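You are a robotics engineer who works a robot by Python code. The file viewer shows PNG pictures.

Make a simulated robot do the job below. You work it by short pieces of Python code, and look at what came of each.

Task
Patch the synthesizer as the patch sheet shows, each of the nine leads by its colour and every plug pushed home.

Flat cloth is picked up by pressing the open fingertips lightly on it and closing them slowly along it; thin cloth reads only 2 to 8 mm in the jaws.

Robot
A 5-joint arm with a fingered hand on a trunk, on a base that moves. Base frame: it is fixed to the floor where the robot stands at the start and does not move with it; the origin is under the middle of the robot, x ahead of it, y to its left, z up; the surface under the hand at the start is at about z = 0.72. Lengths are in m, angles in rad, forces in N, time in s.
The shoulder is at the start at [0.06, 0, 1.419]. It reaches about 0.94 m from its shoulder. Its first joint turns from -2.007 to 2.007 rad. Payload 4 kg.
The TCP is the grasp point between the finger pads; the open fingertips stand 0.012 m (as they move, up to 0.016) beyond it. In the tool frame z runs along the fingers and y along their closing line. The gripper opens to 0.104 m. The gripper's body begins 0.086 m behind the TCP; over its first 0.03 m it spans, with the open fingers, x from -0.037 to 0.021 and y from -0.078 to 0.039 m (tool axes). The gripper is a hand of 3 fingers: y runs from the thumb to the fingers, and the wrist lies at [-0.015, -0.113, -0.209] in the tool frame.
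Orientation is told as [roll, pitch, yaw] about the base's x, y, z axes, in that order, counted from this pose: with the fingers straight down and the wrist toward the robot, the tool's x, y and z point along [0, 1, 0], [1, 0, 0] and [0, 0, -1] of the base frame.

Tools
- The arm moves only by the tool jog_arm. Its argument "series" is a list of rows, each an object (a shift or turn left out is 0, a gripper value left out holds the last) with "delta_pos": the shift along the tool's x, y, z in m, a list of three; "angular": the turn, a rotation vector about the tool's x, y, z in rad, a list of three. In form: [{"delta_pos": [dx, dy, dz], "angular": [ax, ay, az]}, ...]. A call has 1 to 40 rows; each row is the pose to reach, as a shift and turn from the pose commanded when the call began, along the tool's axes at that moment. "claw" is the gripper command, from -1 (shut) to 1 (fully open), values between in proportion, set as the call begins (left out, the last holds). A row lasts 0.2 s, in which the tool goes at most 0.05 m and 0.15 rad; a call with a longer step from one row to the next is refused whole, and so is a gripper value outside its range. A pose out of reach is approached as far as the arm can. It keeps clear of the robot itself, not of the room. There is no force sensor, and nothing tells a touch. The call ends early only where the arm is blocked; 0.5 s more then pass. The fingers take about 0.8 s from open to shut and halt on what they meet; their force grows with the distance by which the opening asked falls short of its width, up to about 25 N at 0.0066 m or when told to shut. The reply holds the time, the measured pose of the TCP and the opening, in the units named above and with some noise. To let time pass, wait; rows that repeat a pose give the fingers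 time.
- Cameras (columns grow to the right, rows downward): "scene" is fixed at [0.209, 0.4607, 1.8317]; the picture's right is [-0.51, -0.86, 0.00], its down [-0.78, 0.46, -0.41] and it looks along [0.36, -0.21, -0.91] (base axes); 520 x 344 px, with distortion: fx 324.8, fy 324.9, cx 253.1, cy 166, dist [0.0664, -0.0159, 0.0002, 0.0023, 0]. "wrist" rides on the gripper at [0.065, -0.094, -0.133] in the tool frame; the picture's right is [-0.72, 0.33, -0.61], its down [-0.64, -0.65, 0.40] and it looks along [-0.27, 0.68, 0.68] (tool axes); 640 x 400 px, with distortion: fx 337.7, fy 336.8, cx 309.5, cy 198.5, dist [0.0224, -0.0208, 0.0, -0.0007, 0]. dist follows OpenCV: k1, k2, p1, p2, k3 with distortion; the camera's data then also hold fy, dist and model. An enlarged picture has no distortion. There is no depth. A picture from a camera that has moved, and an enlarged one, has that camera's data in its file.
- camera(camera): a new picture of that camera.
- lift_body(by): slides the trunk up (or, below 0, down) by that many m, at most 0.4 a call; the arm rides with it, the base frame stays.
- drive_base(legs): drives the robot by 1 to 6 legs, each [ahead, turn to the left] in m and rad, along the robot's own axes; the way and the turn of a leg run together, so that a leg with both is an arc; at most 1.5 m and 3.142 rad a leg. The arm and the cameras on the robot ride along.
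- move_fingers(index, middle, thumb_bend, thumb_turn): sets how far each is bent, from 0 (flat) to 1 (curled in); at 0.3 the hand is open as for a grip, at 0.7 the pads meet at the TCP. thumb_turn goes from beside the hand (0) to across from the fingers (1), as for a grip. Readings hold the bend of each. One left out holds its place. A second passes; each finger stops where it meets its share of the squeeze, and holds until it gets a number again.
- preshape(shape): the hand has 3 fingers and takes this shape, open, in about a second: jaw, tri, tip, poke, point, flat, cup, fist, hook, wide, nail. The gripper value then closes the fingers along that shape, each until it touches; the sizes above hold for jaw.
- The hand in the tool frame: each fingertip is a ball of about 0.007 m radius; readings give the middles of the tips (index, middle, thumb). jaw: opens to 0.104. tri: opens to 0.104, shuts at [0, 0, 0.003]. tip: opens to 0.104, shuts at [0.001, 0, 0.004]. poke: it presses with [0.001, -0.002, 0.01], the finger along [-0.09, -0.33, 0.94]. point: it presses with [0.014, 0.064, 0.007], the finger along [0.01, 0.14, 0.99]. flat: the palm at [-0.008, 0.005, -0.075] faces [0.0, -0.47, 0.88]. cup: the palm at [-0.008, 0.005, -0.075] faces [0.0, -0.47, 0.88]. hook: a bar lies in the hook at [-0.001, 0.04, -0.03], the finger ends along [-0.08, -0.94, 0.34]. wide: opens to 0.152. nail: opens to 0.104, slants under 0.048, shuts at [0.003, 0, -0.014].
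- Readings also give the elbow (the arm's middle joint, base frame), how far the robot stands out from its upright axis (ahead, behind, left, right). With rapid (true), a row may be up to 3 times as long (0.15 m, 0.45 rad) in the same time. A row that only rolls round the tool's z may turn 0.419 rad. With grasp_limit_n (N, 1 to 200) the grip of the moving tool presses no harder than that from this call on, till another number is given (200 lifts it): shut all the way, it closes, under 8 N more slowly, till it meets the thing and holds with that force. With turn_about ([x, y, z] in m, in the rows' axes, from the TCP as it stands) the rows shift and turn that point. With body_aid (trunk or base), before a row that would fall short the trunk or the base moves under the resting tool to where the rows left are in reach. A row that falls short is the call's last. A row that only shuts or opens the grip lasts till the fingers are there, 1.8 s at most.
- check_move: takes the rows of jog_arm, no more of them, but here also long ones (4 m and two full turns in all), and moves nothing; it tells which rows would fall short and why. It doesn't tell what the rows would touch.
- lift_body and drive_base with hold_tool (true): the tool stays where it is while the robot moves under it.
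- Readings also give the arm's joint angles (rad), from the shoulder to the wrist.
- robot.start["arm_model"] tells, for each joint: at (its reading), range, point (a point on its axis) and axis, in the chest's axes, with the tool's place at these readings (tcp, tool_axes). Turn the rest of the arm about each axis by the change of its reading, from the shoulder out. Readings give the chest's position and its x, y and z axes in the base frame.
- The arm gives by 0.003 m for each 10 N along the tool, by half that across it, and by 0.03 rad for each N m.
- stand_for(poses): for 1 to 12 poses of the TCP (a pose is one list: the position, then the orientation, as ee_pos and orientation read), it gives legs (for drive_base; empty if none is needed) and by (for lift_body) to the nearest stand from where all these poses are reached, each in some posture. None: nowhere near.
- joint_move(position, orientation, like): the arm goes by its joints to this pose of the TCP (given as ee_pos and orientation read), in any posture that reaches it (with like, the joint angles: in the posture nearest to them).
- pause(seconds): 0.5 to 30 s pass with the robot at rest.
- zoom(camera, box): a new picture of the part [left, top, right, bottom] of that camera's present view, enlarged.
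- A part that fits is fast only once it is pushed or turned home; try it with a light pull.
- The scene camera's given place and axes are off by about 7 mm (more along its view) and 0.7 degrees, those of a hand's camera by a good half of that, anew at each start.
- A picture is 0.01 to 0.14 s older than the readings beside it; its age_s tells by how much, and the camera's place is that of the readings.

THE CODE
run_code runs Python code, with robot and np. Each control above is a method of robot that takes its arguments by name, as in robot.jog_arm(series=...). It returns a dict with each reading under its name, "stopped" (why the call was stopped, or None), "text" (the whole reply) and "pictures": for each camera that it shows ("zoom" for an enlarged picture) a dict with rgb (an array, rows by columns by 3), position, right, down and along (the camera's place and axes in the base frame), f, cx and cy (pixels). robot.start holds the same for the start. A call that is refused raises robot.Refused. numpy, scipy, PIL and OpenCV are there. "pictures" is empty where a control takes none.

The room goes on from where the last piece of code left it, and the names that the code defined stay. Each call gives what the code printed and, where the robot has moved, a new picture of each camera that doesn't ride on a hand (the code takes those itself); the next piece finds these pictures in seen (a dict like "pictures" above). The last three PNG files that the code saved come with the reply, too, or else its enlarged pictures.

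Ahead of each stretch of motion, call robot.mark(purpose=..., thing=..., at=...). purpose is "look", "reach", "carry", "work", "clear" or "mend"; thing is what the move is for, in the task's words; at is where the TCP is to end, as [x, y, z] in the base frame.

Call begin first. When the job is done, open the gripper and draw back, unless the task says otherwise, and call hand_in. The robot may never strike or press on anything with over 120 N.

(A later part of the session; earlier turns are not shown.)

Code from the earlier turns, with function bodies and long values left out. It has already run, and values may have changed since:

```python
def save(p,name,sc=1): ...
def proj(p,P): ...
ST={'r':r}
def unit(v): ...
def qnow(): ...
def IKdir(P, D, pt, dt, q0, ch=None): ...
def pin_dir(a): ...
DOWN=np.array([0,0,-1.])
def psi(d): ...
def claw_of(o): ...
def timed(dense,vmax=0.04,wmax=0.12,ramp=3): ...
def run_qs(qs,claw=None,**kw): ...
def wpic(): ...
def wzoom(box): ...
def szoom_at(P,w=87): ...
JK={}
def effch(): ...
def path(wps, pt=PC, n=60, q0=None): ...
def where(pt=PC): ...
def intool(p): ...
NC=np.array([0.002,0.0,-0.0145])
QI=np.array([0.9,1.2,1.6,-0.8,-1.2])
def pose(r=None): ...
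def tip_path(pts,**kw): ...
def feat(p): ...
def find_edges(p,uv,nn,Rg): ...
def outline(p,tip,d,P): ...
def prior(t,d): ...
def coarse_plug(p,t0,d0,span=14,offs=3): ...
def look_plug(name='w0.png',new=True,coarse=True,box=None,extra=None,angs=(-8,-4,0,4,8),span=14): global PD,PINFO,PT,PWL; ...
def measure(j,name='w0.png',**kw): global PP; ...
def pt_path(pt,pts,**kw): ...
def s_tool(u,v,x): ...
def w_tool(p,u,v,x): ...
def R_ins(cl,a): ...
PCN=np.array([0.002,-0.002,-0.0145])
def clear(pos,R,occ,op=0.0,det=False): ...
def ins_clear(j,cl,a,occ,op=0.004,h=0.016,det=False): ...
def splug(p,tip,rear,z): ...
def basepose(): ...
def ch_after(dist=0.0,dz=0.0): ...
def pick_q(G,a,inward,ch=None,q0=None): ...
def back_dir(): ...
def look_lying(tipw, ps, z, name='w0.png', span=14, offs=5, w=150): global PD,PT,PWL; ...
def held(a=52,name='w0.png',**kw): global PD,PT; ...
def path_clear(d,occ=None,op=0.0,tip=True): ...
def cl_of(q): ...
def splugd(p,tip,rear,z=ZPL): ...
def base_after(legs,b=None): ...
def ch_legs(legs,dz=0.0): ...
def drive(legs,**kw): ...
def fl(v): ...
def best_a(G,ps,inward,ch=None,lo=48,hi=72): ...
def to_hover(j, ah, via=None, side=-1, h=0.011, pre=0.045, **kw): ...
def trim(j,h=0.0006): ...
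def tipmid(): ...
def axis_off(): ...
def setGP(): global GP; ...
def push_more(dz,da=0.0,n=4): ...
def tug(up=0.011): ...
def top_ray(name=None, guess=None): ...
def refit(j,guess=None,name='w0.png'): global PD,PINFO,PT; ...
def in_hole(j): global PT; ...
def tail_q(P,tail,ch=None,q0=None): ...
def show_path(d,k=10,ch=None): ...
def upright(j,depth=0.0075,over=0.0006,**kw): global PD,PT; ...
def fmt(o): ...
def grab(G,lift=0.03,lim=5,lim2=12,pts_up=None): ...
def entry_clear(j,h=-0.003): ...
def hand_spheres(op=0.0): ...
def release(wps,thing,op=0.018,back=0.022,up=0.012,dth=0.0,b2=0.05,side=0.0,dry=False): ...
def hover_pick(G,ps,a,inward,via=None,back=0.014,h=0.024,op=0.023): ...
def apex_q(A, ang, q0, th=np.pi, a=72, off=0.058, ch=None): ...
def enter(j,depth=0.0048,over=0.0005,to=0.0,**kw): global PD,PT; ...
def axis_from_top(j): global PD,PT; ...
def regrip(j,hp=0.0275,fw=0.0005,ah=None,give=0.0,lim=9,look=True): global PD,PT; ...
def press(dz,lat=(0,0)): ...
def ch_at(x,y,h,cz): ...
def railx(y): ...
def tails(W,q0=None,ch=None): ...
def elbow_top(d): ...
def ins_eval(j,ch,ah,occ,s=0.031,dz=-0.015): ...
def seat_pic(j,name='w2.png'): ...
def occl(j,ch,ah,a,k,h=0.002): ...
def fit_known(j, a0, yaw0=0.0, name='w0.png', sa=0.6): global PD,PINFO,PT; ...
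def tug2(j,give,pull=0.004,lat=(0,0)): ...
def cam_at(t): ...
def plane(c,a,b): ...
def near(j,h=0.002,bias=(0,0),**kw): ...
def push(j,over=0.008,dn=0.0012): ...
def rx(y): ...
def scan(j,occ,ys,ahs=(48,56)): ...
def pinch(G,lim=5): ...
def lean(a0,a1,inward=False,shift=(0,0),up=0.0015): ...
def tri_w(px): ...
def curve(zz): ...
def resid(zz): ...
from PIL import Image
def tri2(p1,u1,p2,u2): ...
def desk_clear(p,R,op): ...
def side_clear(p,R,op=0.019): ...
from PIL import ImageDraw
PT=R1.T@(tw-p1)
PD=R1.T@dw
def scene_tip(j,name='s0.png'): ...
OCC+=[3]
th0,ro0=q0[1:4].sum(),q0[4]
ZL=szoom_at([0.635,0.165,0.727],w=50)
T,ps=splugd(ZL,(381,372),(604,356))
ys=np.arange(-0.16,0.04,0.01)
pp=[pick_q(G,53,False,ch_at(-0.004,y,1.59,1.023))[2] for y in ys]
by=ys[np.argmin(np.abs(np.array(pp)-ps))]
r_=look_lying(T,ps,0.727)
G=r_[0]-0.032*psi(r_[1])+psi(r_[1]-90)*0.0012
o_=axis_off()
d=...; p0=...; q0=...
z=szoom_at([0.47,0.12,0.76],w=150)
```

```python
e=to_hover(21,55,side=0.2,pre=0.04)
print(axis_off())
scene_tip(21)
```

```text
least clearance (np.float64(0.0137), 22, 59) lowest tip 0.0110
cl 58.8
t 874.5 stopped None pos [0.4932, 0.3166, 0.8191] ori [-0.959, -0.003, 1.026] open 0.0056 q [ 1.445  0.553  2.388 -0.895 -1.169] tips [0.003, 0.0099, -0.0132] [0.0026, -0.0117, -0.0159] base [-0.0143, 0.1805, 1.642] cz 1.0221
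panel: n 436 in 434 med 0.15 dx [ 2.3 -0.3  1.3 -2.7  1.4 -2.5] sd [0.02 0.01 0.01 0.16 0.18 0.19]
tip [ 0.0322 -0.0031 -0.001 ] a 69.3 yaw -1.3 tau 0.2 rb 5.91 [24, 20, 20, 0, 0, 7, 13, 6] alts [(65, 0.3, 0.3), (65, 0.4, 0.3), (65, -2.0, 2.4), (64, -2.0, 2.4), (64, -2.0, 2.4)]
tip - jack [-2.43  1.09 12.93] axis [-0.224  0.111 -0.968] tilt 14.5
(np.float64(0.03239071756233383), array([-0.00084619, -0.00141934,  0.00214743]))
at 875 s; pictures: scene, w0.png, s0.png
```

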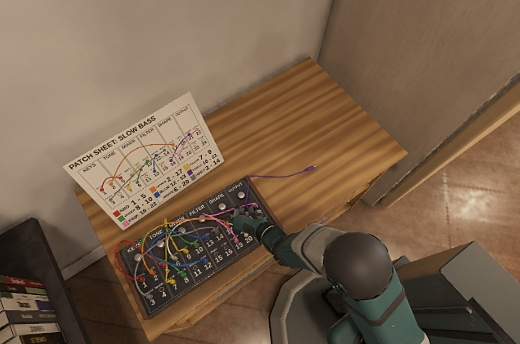

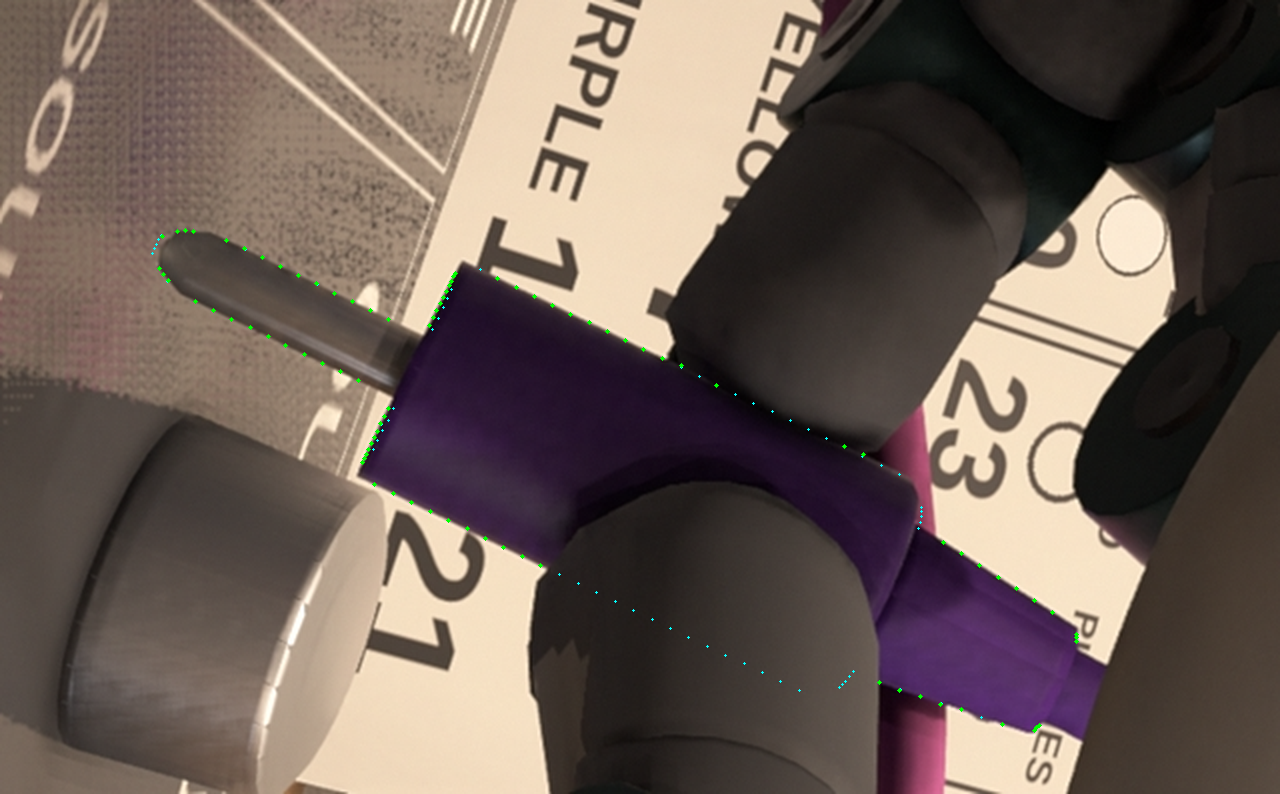

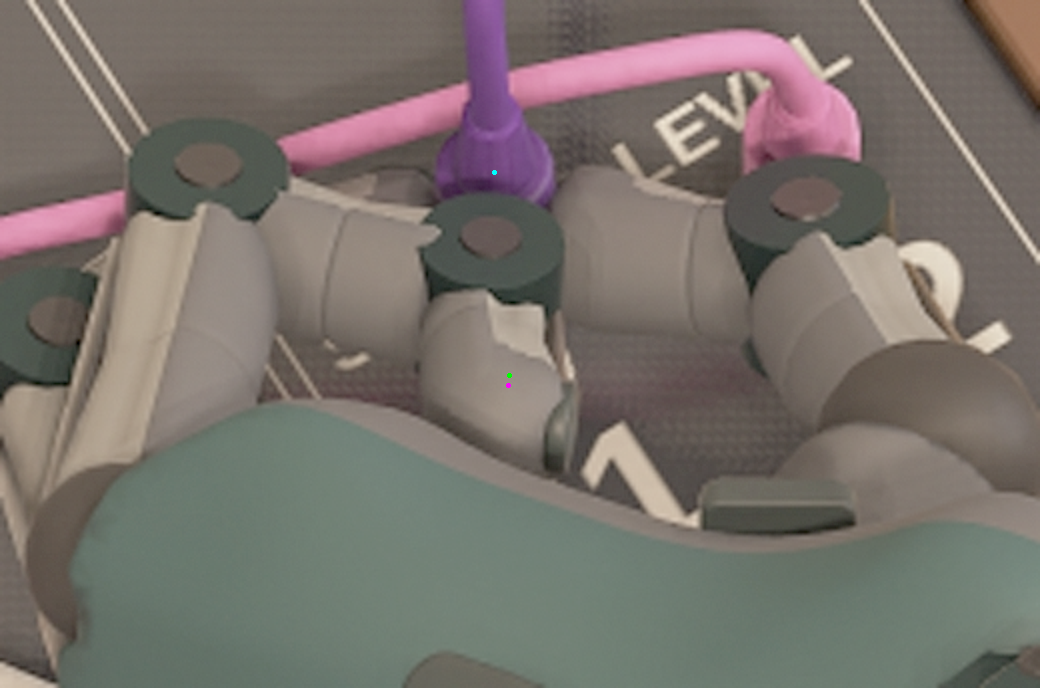

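```python
e=near(21,bias=(-0.0004,0))
PT0,PD0=PT.copy(),PD.copy()
e=refit(21)
```

```text
t 875.8 stopped None pos [0.4945, 0.315, 0.8077] ori [-0.957, 0.0, 1.021] open 0.0062 q [ 1.449  0.593  2.372 -0.918 -1.171] tips [0.0041, 0.0091, -0.014] [0.0026, -0.0117, -0.0159] base [-0.0143, 0.1805, 1.642] cz 1.0221
panel: n 366 in 365 med 0.14 dx [ 1.6  0.4  1.6 -1.8  0.6 -2.9] sd [0.02 0.02 0.01 0.16 0.19 0.23]
tip [ 0.0318 -0.0026  0.0002] a 67.1 yaw -0.7 tau -1.6 rb 5.84 [20, 20, 20, 0, 4, 7, 11, 6] alts [(56, -1.7, -0.0), (55, 0.4, -1.6), (54, 0.7, -1.6), (54, -1.9, -0.1), (54, -2.0, -0.2)]
tip - jack [ 1.12 -1.2   0.86] axis [-0.186  0.099 -0.977] tilt 12.2
(np.float64(0.03211399140081068), array([-0.00112261, -0.00097612,  0.0026245 ]))
top shift mm [ 0.94 -0.41] score 3.4
tip [ 0.0317 -0.0025  0.0003] a 67.0 yaw -0.6 tau -1.6 rb 5.82 [22, 20, 20, 0, 3, 7, 11, 4] [(55, -1.6), (55, -1.7), (55, 1.9), (54, -1.9), (54, 0.8)]
tip - jack [ 1.31 -1.19  0.83] tilt 12.1 (np.float64(0.03211452651659174), array([-0.0011618 , -0.00090992,  0.00270699]))
at 876 s; pictures: scene, s0.png, w0.png
```

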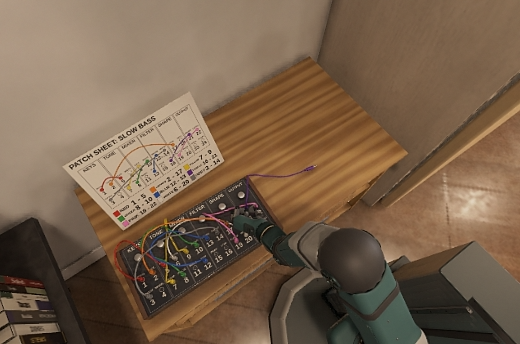

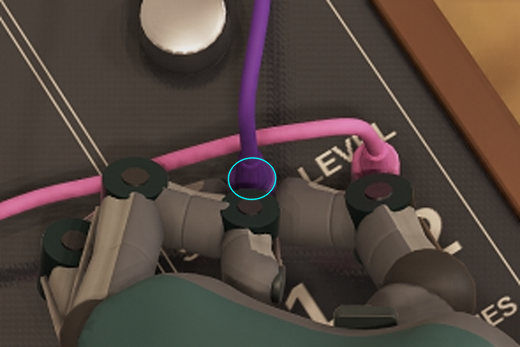

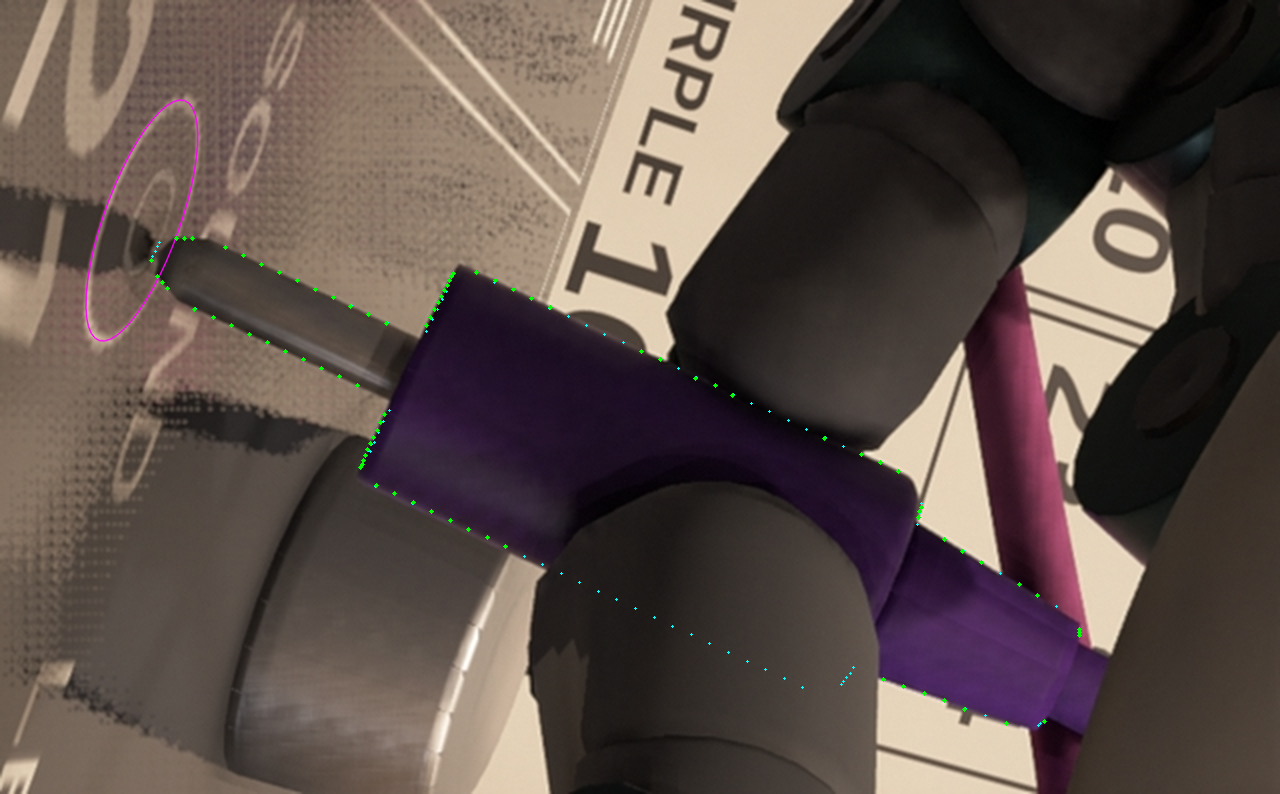

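```python
p=wpic(); u,v=proj(p,JK[21])[0]; z=wzoom([u-18,v-14,u+36,v+20]); 
a=np.array(Image.fromarray(z['rgb']).resize((1280,int(1280*z['rgb'].shape[0]/z['rgb'].shape[1])),Image.BICUBIC)).astype(float); a=np.clip((a-a.min())/(np.percentile(a,99)-a.min()),0,1)*255
im=Image.fromarray(a.astype(np.uint8)); dr=ImageDraw.Draw(im); k=1280/z['rgb'].shape[1]
pos,R=pose(); zt=intool(z)
for dx in (-2,0,2,4):
    for dy in (0,-1.2):
        u_,v_=(proj(zt,R.T@(JK[21]+[dx*1e-3,dy*1e-3,0]-pos))[0]+.5)*k-.5; dr.ellipse([u_-2,v_-2,u_+2,v_+2],fill='magenta' if dy==0 else 'lime')
im.save('w0.png')
```

```text
at 876 s; pictures: w0.png
```

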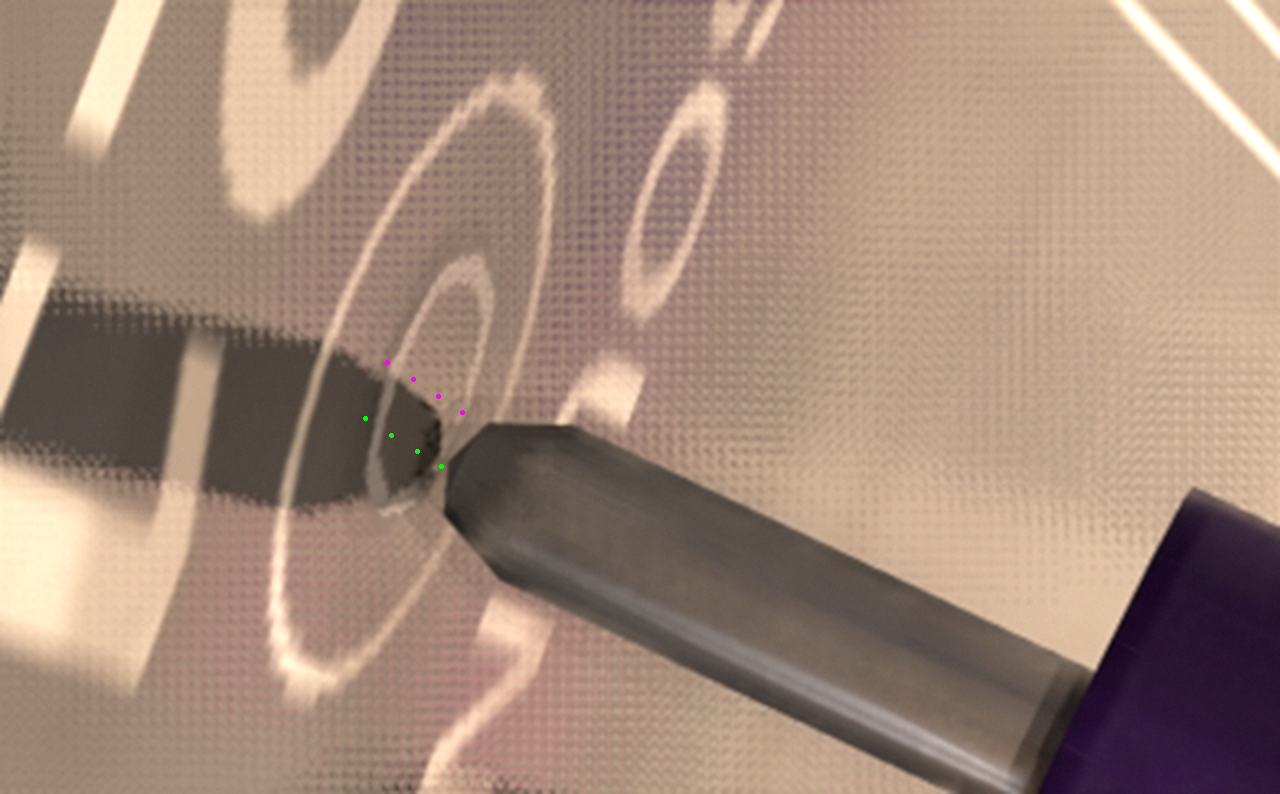

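```python
CAMT=np.array([0.065,-0.094,-0.133])
PT=PT+unit(PT-CAMT)*0.0018; print((where(PT)-JK[21])*1e3)
PTk,PDk=PT.copy(),PD.copy()
tip_path([JK[21]+[0.001,-0.0003,0.0018],JK[21]+[0,0,0.0013]])
def refl(j,name='w1.png'):
    p=wpic(); u,v=proj(p,JK[j])[0]; z=wzoom([u-18,v-14,u+36,v+20])
    a=np.array(Image.fromarray(z['rgb']).resize((1280,int(1280*z['rgb'].shape[0]/z['rgb'].shape[1])),Image.BICUBIC)).astype(float); a=np.clip((a-a.min())/(np.percentile(a,99)-a.min()),0,1)*255
    im=Image.fromarray(a.astype(np.uint8)); dr=ImageDraw.Draw(im); k=1280/z['rgb'].shape[1]; pos,R=pose(); zt=intool(z); f=unit((JK[j]-pos-R@CAMT)*[1,1,0])
    for dx in (-4,-2,0,2,4):
        u_,v_=(proj(zt,R.T@(JK[j]+f*dx*1e-3-pos))[0]+.5)*k-.5; dr.ellipse([u_-2,v_-2,u_+2,v_+2],fill='magenta' if dx else 'red')
    im.save(name)
e=measure(21,angs=(-4,0,4),span=5); refl(21)
```

```text
[ 3.02059449 -1.07337122  0.29425692]
t 876.6 stopped None pos [0.4909, 0.3177, 0.8094] ori [-0.958, 0.001, 1.026] open 0.0062 q [ 1.445  0.586  2.381 -0.92  -1.169] tips [0.0041, 0.0091, -0.014] [0.0026, -0.0117, -0.0159] base [-0.0143, 0.1805, 1.642] cz 1.0221
panel: n 345 in 345 med 0.15 dx [ 3.4  0.1  0.6 -2.6  1.7 -3.6] sd [0.02 0.02 0.01 0.17 0.19 0.23]
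tip [ 0.0317 -0.0022  0.0004] a 67.2 yaw -0.3 tau -2.0 rb 5.91 [25, 20, 20, 0, 0, 6, 14, 6] alts [(63, -2.2, 0.2), (63, -2.1, 0.2), (63, -2.0, 0.2)]
tip - jack [-1.5   0.85  2.04] axis [-0.186  0.108 -0.977] tilt 12.4
at 877 s; pictures: scene, w0.png, w1.png
```

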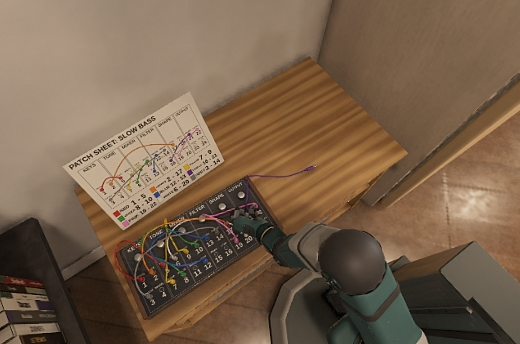

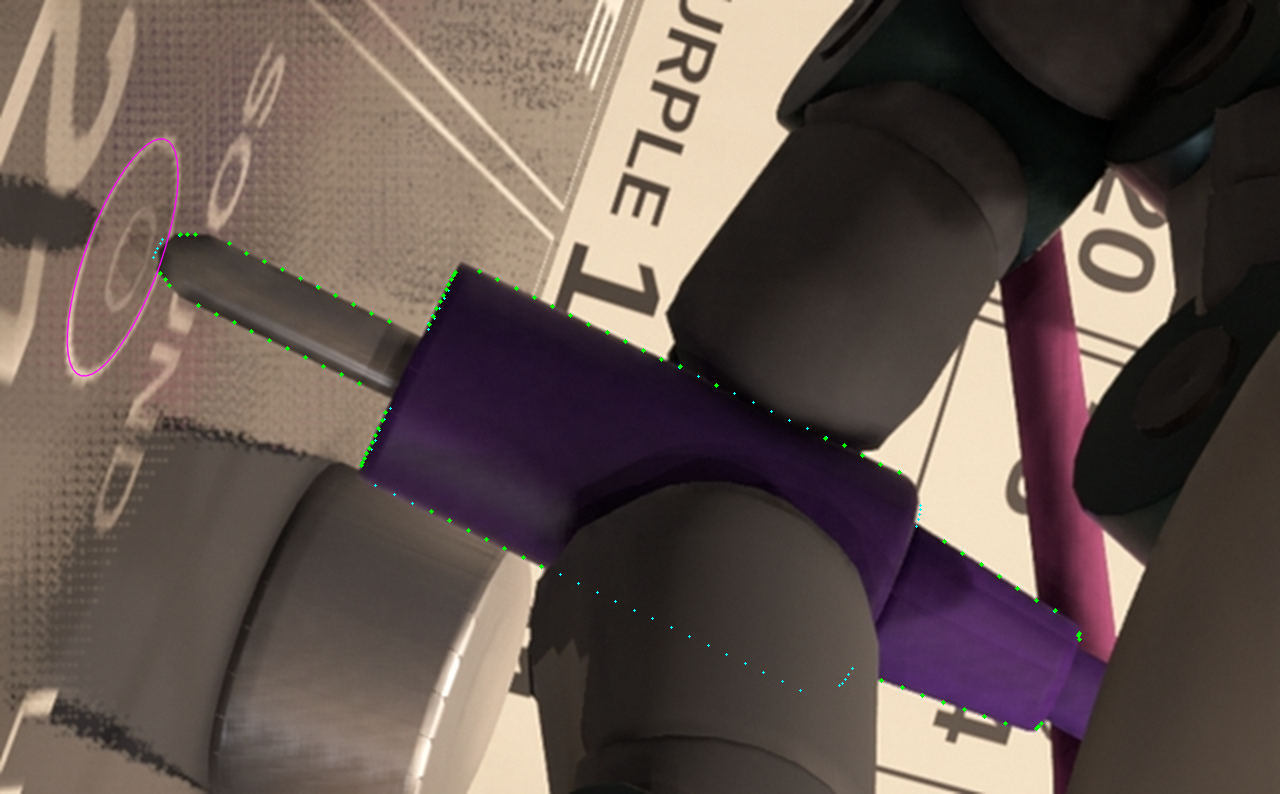

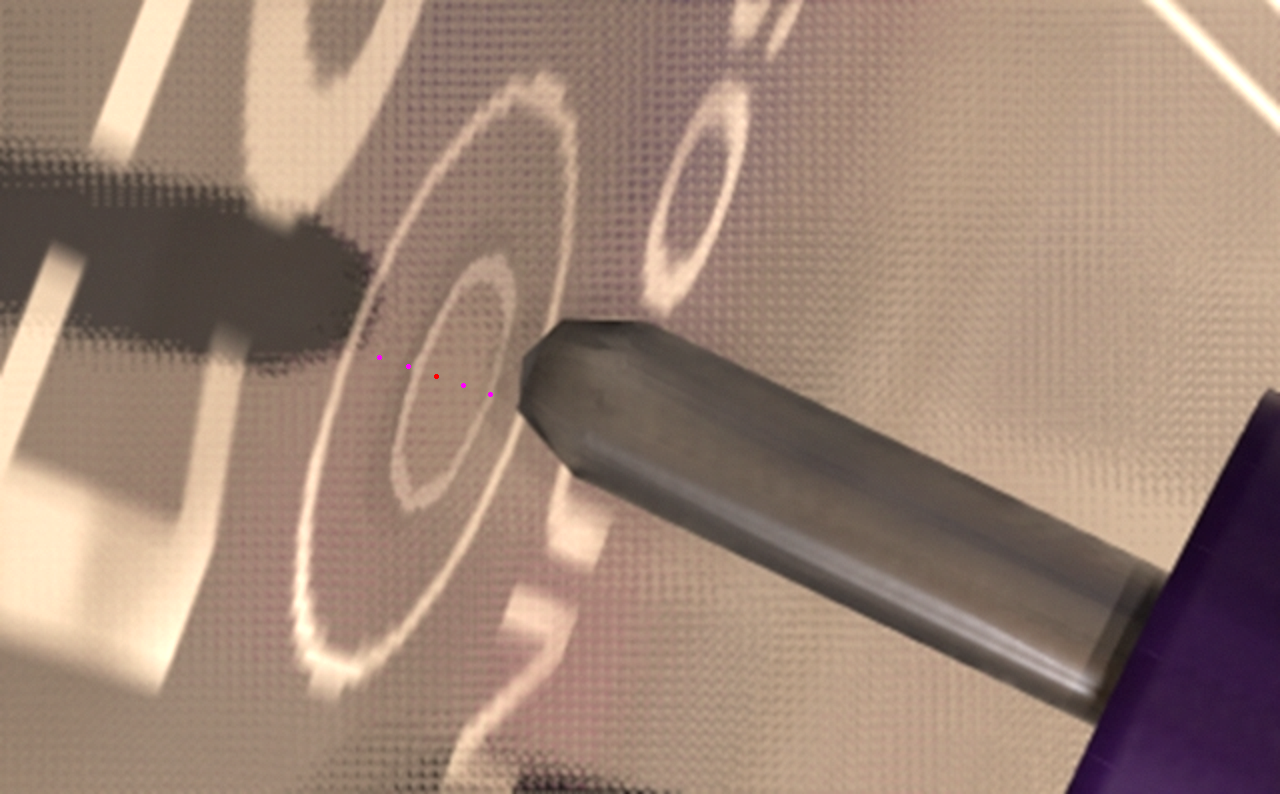

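```python
PT=PT+unit(PT-CAMT)*0.0009; print((where(PT)-JK[21])*1e3)
robot.mark(purpose='work',thing='purple plug into jack 21',at=fl(JK[21]+[0.01,-0.005,0.008]))
e=enter(21,depth=0.0055); entry_clear(21)
```

```text
[-0.64107998  0.91225382  1.7673873 ]
t 878.1 stopped None pos [0.4876, 0.3221, 0.8012] ori [-0.957, -0.001, 1.035] open 0.0048 q [ 1.435  0.607  2.388 -0.948 -1.169] tips [0.0027, 0.0081, -0.0125] [0.0028, -0.0128, -0.0146] base [-0.0143, 0.1805, 1.642] cz 1.0221
panel: n 271 in 271 med 0.13 dx [ 2.5 -0.5  0.9 -1.2  1.2 -2. ] sd [0.03 0.02 0.02 0.18 0.22 0.3 ]
tip [ 0.0274 -0.0045  0.0051] a 56.9 yaw -4.2 tau -7.4 rb 5.91 [21, 18, 20, 0, 3, 3, 14, 6] alts [(59, -7.3, -0.0), (59, -7.3, -0.0), (59, -7.3, -0.0), (59, -7.3, -0.0), (59, -7.9, 0.0)]
tip - jack [-1.69 -0.1  -3.64] axis [-0.067 -0.044 -0.997] tilt 4.6
pinch-jack [ 0.9  1.7 26.7] (np.float64(0.03085520226920025), array([-0.00116894,  0.00011475,  0.00180802]))
at entry {17: 13.0, 22: 13.8}
seated {20: 11.5, 17: 11.2, 22: 13.4, 19: 15.9, 'panel': 6.4}
at 878 s; pictures: scene, w0.png
```

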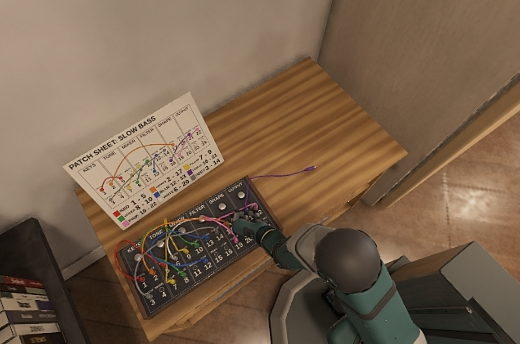

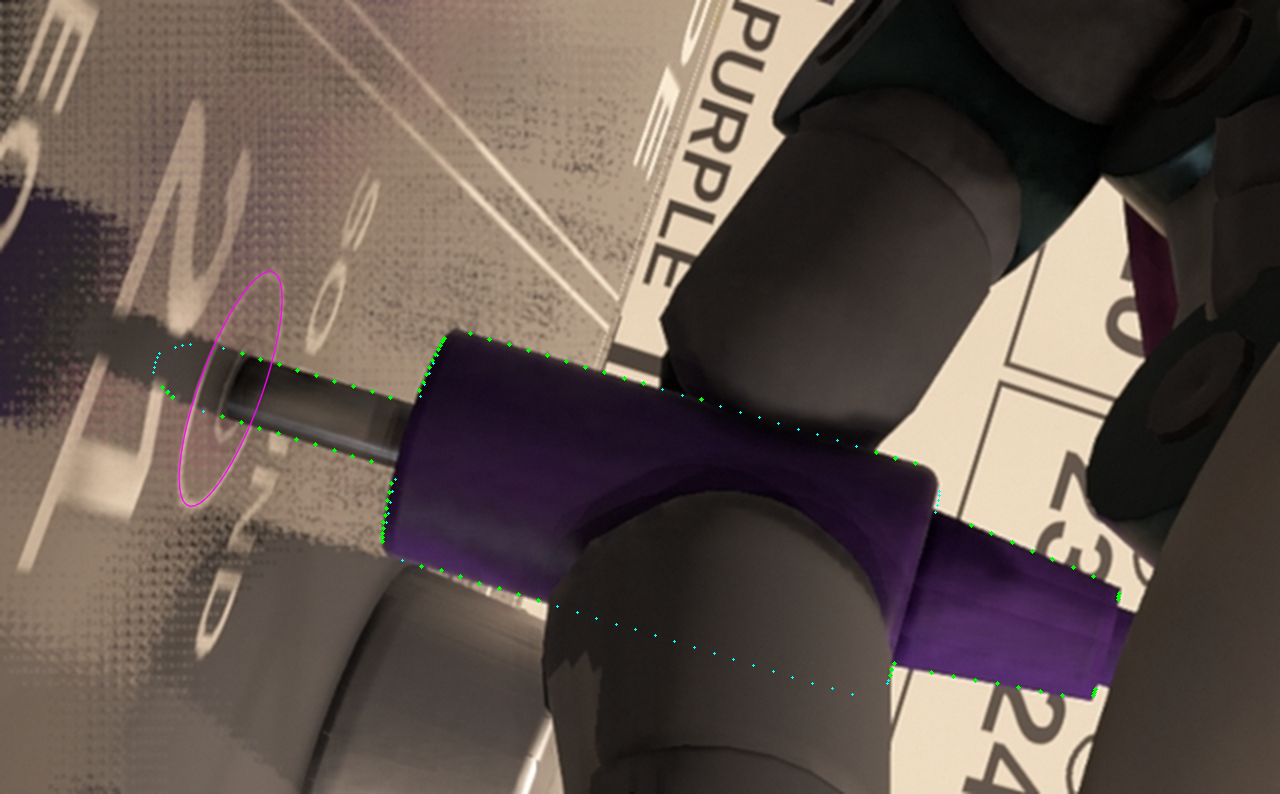

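```python
push(21,over=0.010)
print(fmt(clear(*pose(),OCC,0,True)))
```

```text
fit off by [-1.6 -0. ] (np.float64(0.030747200568617874), array([-0.00185311,  0.00094082,  0.00296896]))
t 879.8 stopped None pos [0.4863, 0.3198, 0.7883] ori [-0.96, -0.009, 1.032] open 0.0047 q [ 1.436  0.658  2.377 -0.991 -1.164] tips [0.0031, 0.0095, -0.0121] [0.0004, -0.0113, -0.0158] base [-0.0143, 0.1804, 1.642] cz 1.0219
pinch height 14.1 give 7.4
{20: 9.3, 17: 12.3, 22: 14.4, 19: 13.9, 'panel': 4.6}
at 880 s; pictures: scene, w2.png
```

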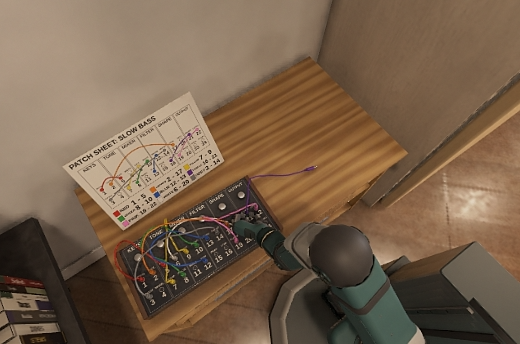

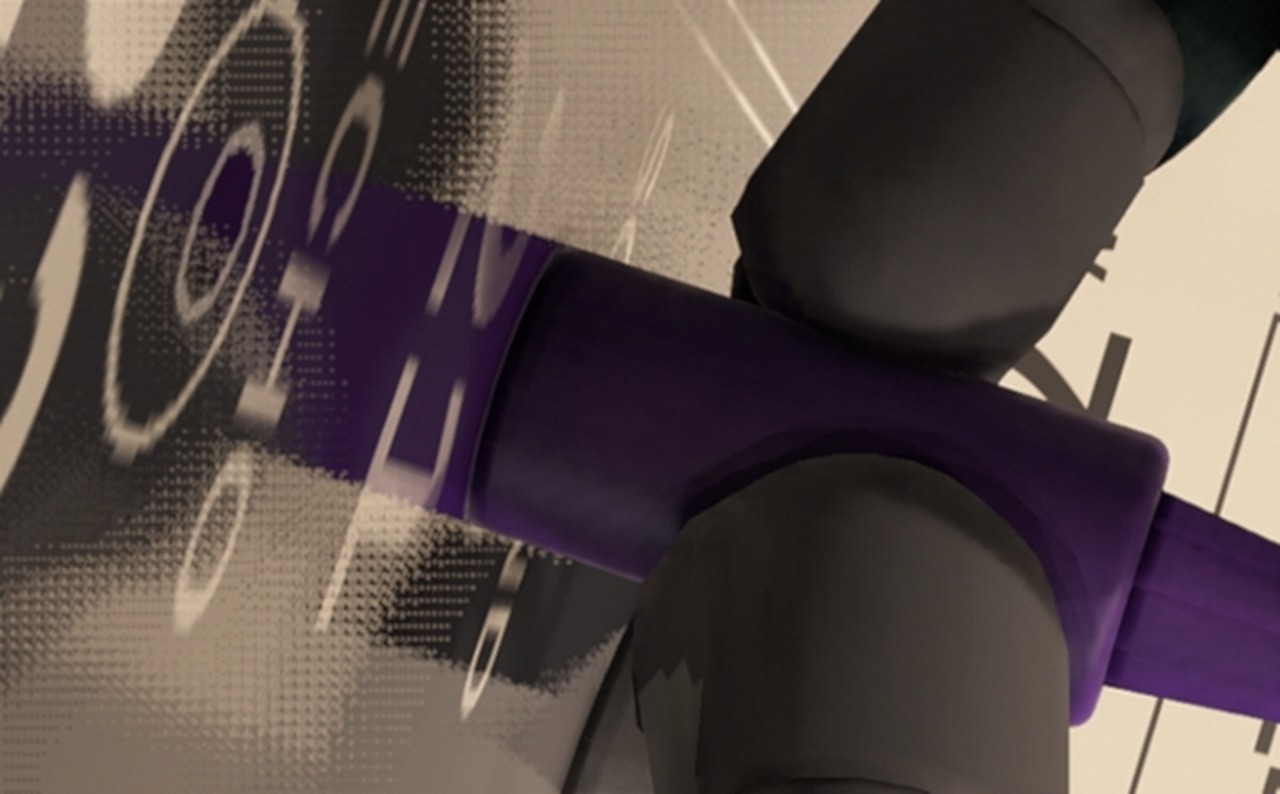

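```python
tug2(21,0.0074)
ZG=szoom_at([0.51,0.02,0.727],w=56); save(ZG,'s0.png',2)
```

```text
t 881.1 stopped None pos [0.4845, 0.3181, 0.7932] ori [-0.959, 0.0, 1.032] open 0.0046 q [ 1.442  0.637  2.389 -0.981 -1.173] tips [0.0031, 0.0095, -0.0121] [0.0034, -0.0106, -0.0148] base [-0.0143, 0.1806, 1.642] cz 1.0217
rose 4.9 mm
at 881 s; pictures: scene, w2.png, s0.png
```

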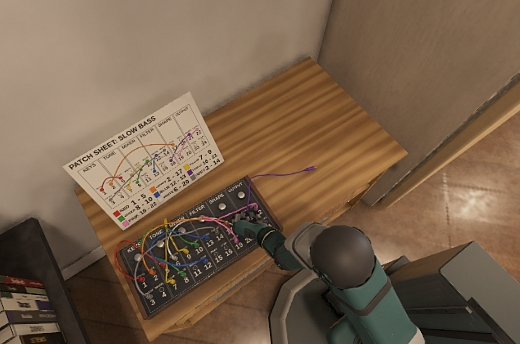

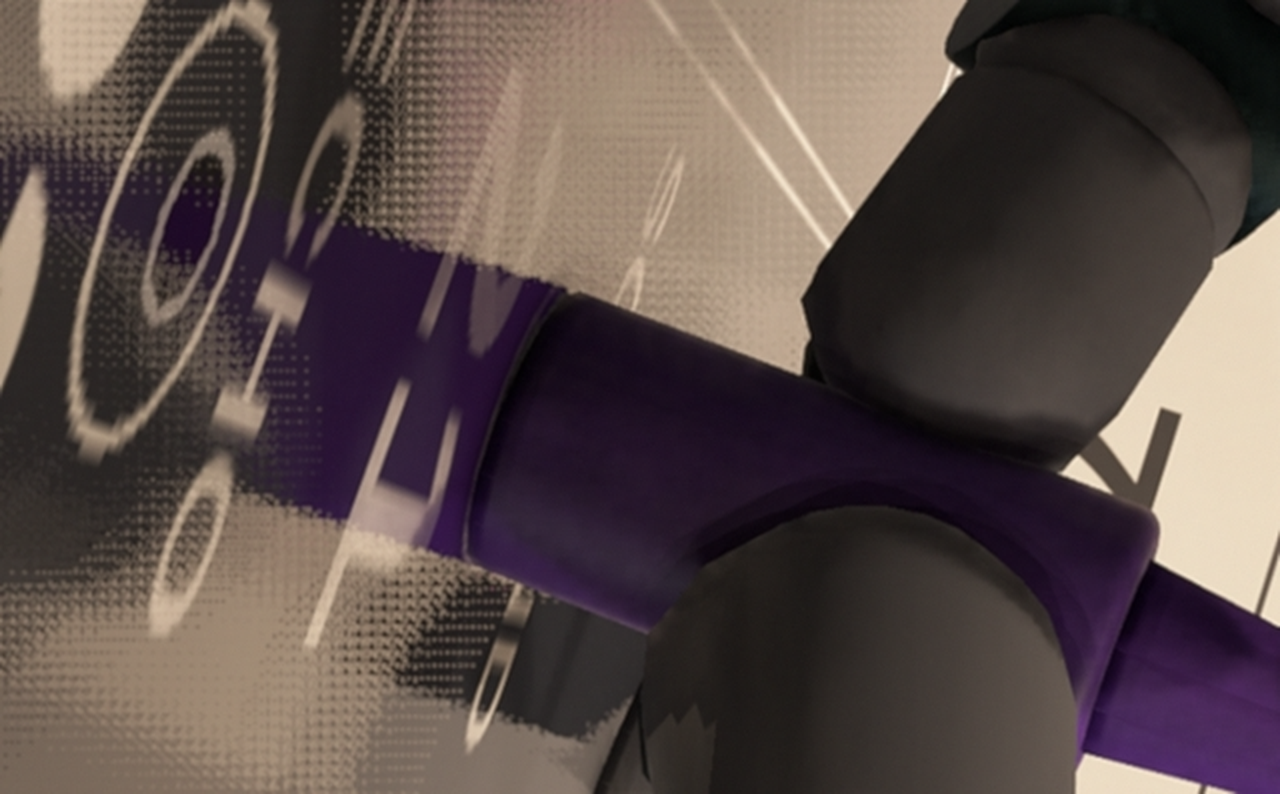

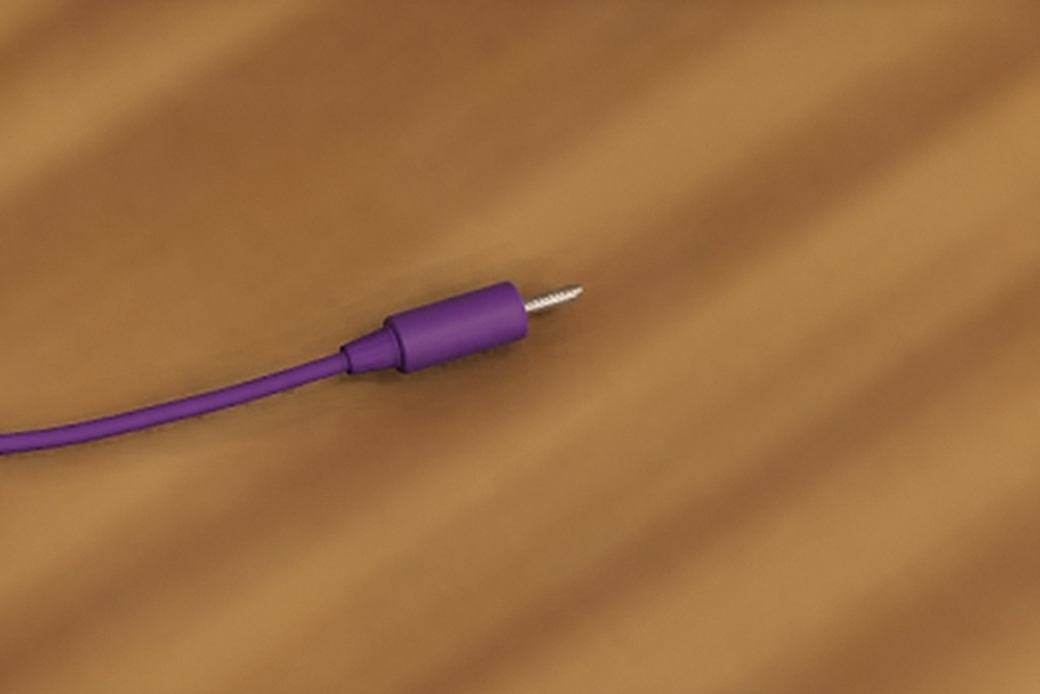

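```python
OCC+=[21]
T,ps=splugd(ZG,(583,289),(393,347)); G=T-0.0315*psi(ps); G[2]=0.727; print(G)
for cz in (1.022,0.98):
  for by in (-0.2,-0.16,-0.12,-0.08,-0.04):
    ch=ch_at(rx(by)+0.008,by,1.59,cz); s=''
    for a in (58,62,66,72):
        q,e,p_=pick_q(G,a,True,ch); s+=' | a%d e%.3f psi %.0f q2 %.2f q3 %.2f'%(a,e,p_,q[2],q[3])
    print(cz,by,s)
```

```text
tip [5.148e-01 5.000e-04 7.270e-01] psi -102.9 len 0.0404
[0.52181695 0.03117692 0.727     ]
1.022 -0.2  | a58 e0.047 psi -103 q2 0.30 q3 2.01 | a62 e0.026 psi -100 q2 0.28 q3 2.01 | a66 e0.005 psi -97 q2 0.27 q3 2.01 | a72 e0.000 psi -91 q2 0.56 q3 1.83
1.022 -0.16  | a58 e0.029 psi -107 q2 0.33 q3 2.01 | a62 e0.005 psi -105 q2 0.32 q3 2.01 | a66 e0.000 psi -101 q2 0.51 q3 1.89 | a72 e0.000 psi -95 q2 0.69 q3 1.77
1.022 -0.12  | a58 e0.014 psi -112 q2 0.36 q3 2.01 | a62 e0.000 psi -109 q2 0.46 q3 1.94 | a66 e0.000 psi -105 q2 0.62 q3 1.84 | a72 e0.000 psi -100 q2 0.77 q3 1.73
1.022 -0.08  | a58 e0.006 psi -116 q2 0.37 q3 2.01 | a62 e0.000 psi -113 q2 0.54 q3 1.90 | a66 e0.000 psi -110 q2 0.67 q3 1.81 | a72 e0.000 psi -104 q2 0.81 q3 1.71
1.022 -0.04  | a58 e0.004 psi -121 q2 0.37 q3 2.01 | a62 e0.000 psi -118 q2 0.55 q3 1.89 | a66 e0.000 psi -114 q2 0.68 q3 1.80 | a72 e0.000 psi -108 q2 0.81 q3 1.70
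0.98 -0.2  | a58 e0.043 psi -103 q2 0.43 q3 2.01 | a62 e0.019 psi -100 q2 0.42 q3 2.01 | a66 e0.000 psi -97 q2 0.44 q3 1.99 | a72 e0.000 psi -91 q2 0.65 q3 1.85
0.98 -0.16  | a58 e0.024 psi -108 q2 0.46 q3 2.01 | a62 e0.000 psi -105 q2 0.47 q3 2.00 | a66 e0.000 psi -101 q2 0.62 q3 1.90 | a72 e0.000 psi -95 q2 0.76 q3 1.79
0.98 -0.12  | a58 e0.009 psi -112 q2 0.49 q3 2.01 | a62 e0.000 psi -109 q2 0.59 q3 1.94 | a66 e0.000 psi -105 q2 0.70 q3 1.85 | a72 e0.000 psi -100 q2 0.83 q3 1.76
0.98 -0.08  | a58 e0.000 psi -116 q2 0.50 q3 2.01 | a62 e0.000 psi -113 q2 0.64 q3 1.91 | a66 e0.000 psi -110 q2 0.75 q3 1.83 | a72 e0.000 psi -104 q2 0.86 q3 1.74
0.98 -0.04  | a58 e0.000 psi -121 q2 0.52 q3 2.00 | a62 e0.000 psi -118 q2 0.65 q3 1.90 | a66 e0.000 psi -114 q2 0.75 q3 1.83 | a72 e0.000 psi -108 q2 0.87 q3 1.74
at 881 s; pictures: none, as the robot has not moved
```

```python
release([(np.array([0.452,0.335,0.92]),2.65,-1.2),(np.array([0.47,0.32,0.975]),np.pi,-1.5)],'purple lead',back=0.008,up=0.02,b2=0.024)
robot.mark(purpose='reach',thing='purple lead, second plug',at=fl(G))
drive([[-0.315,-0.04]])
z=szoom_at([0.48,0.37,0.80],w=100); save(z,'s1.png',2)
for a in (62,64,66,68): 
    q,e,p_=pick_q(G,a,True); print(a,np.round(q,2),round(e,4),p_, np.round(pick_q(G-0.012*psi(ps)+[0,0,0.024],a,True)[0],2))
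```

```text
least room {20: 15.5, 17: 10.9, 22: 13.7, 19: 18.7, 21: 2.6, 'panel': 10.6}
t 885.0 stopped None pos [0.4705, 0.3118, 0.9635] ori [0.0, 0.646, 1.714] open 0.0186 q [ 1.433  0.424  1.59   1.129 -1.501] tips [0.0029, 0.0168, -0.013] [0.0027, -0.0169, -0.0151] base [-0.0143, 0.1805, 1.642] cz 1.0218
t 887.3 stopped None pos [0.4942, -0.0182, 0.962] ori [-0.002, 0.647, 1.678] open 0.0186 q [ 1.435  0.424  1.592  1.126 -1.499] tips [0.0029, 0.0168, -0.013] [0.0027, -0.0169, -0.0151] base [0.0068, -0.1335, 1.615] cz 1.0231
62 [ 1.36  1.52  0.46  1.94 -2.42] 0.0 -107.14255398218437 [ 1.34  1.5   0.44  1.99 -2.42]
64 [ 1.36  1.48  0.55  1.89 -2.46] 0.0 -105.44718041759957 [ 1.34  1.45  0.54  1.93 -2.46]
66 [ 1.36  1.44  0.62  1.84 -2.51] 0.0 -103.66491615705952 [ 1.34  1.41  0.6   1.88 -2.51]
68 [ 1.36  1.4   0.68  1.8  -2.55] 0.0 -101.79564821211004 [ 1.34  1.38  0.66  1.84 -2.55]
at 887 s; pictures: scene, s1.png
```

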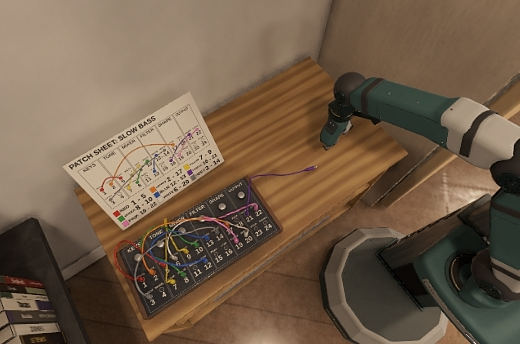

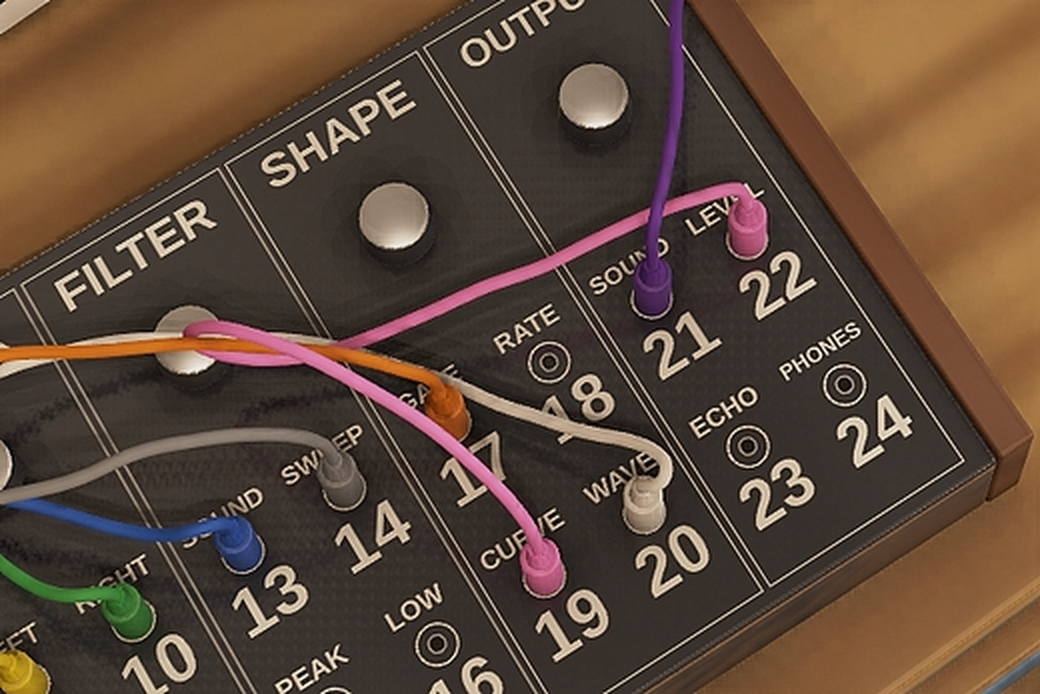

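```python
hover_pick(G,ps,65,True,via=[(np.array([0.512,0.025,0.87]),3.5,-2.15)],back=0.010,op=0.019)
r_=look_lying(T,ps,0.727)
for by,cz in ((0.24,1.023),(0.27,1.023),(0.27,1.063),(0.30,1.063)):
    ch=ch_at(-0.02,by,1.65,cz)
    for ah in (60,66):
        print(by,cz,ins_eval(16,ch,ah,OCC).split('open')[0],[round(float(IKdir(JK[16]+[0,0,h],DOWN,PCN+0.031*pin_dir(ah),pin_dir(ah),QI,ch)[0][2]),3) for h in (0.011,0.056)])
```

```text
least clearance (np.float64(0.1501), 'panel', 59) lowest tip -0.0391
hand psi -103.6
t 891.1 stopped None pos [0.5239, 0.0363, 0.738] ori [0.433, -0.002, 2.904] open 0.0197 q [ 1.346  1.419  0.585  1.899 -2.489] tips [0.0029, 0.0168, -0.013] [0.0034, -0.0182, -0.0146] base [0.0068, -0.1334, 1.616] cz 1.0231
tip [0.0258 0.0019 0.0283] a 64.6 yaw -0.1 tau -5.2 rb 6.10 [39, 19, 20, 0, 0, 10, 0, 0] alts [(64, -4.1, 1.6), (61, -7.9, -3.7), (61, -7.9, -3.7), (60, -7.9, -3.7), (60, -7.9, -3.8)]
free fit: centre [0.52   0.0287 0.7234] psi -103.5 pitch -0.6 | on plane [0.5221 0.0282 0.727 ] psi -103.1
0.24 1.023 ah 60 q [ 1.31  0.67  2.5  -1.18 -1.24] e 0.000 cl 68.3 {12: 14.8, 19: 8.2, 'panel': 7.4}  [2.525, 2.557]
0.24 1.023 ah 66 q [ 1.31  0.73  2.5  -1.33 -1.31] e 0.000 cl 70.0 {12: 15.4, 19: 7.6, 'panel': 7.5}  [2.533, 2.566]
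0.27 1.023 ah 60 q [ 1.37  0.66  2.52 -1.2  -1.24] e 0.000 cl 64.7 {12: 13.3, 19: 10.1, 'panel': 7.4}  [2.548, 2.566]
0.27 1.023 ah 66 q [ 1.37  0.73  2.52 -1.35 -1.31] e 0.000 cl 66.4 {12: 13.9, 19: 9.5, 'panel': 7.5}  [2.555, 2.566]
0.27 1.063 ah 60 q [ 1.37  0.82  2.46 -1.3  -1.24] e 0.000 cl 64.7 {12: 13.3, 19: 10.1, 'panel': 7.4}  [2.501, 2.552]
0.27 1.063 ah 66 q [ 1.37  0.89  2.46 -1.44 -1.31] e 0.000 cl 66.4 {12: 13.9, 19: 9.5, 'panel': 7.5}  [2.5, 2.561]
0.3 1.063 ah 60 q [ 1.44  0.82  2.48 -1.32 -1.24] e 0.000 cl 61.0 {12: 11.7, 19: 11.8, 'panel': 7.4}  [2.517, 2.566]
0.3 1.063 ah 66 q [ 1.43  0.89  2.47 -1.46 -1.31] e 0.000 cl 62.7 {12: 12.0, 19: 11.3, 'panel': 7.5}  [2.516, 2.566]
at 891 s; pictures: scene, w0.png
```

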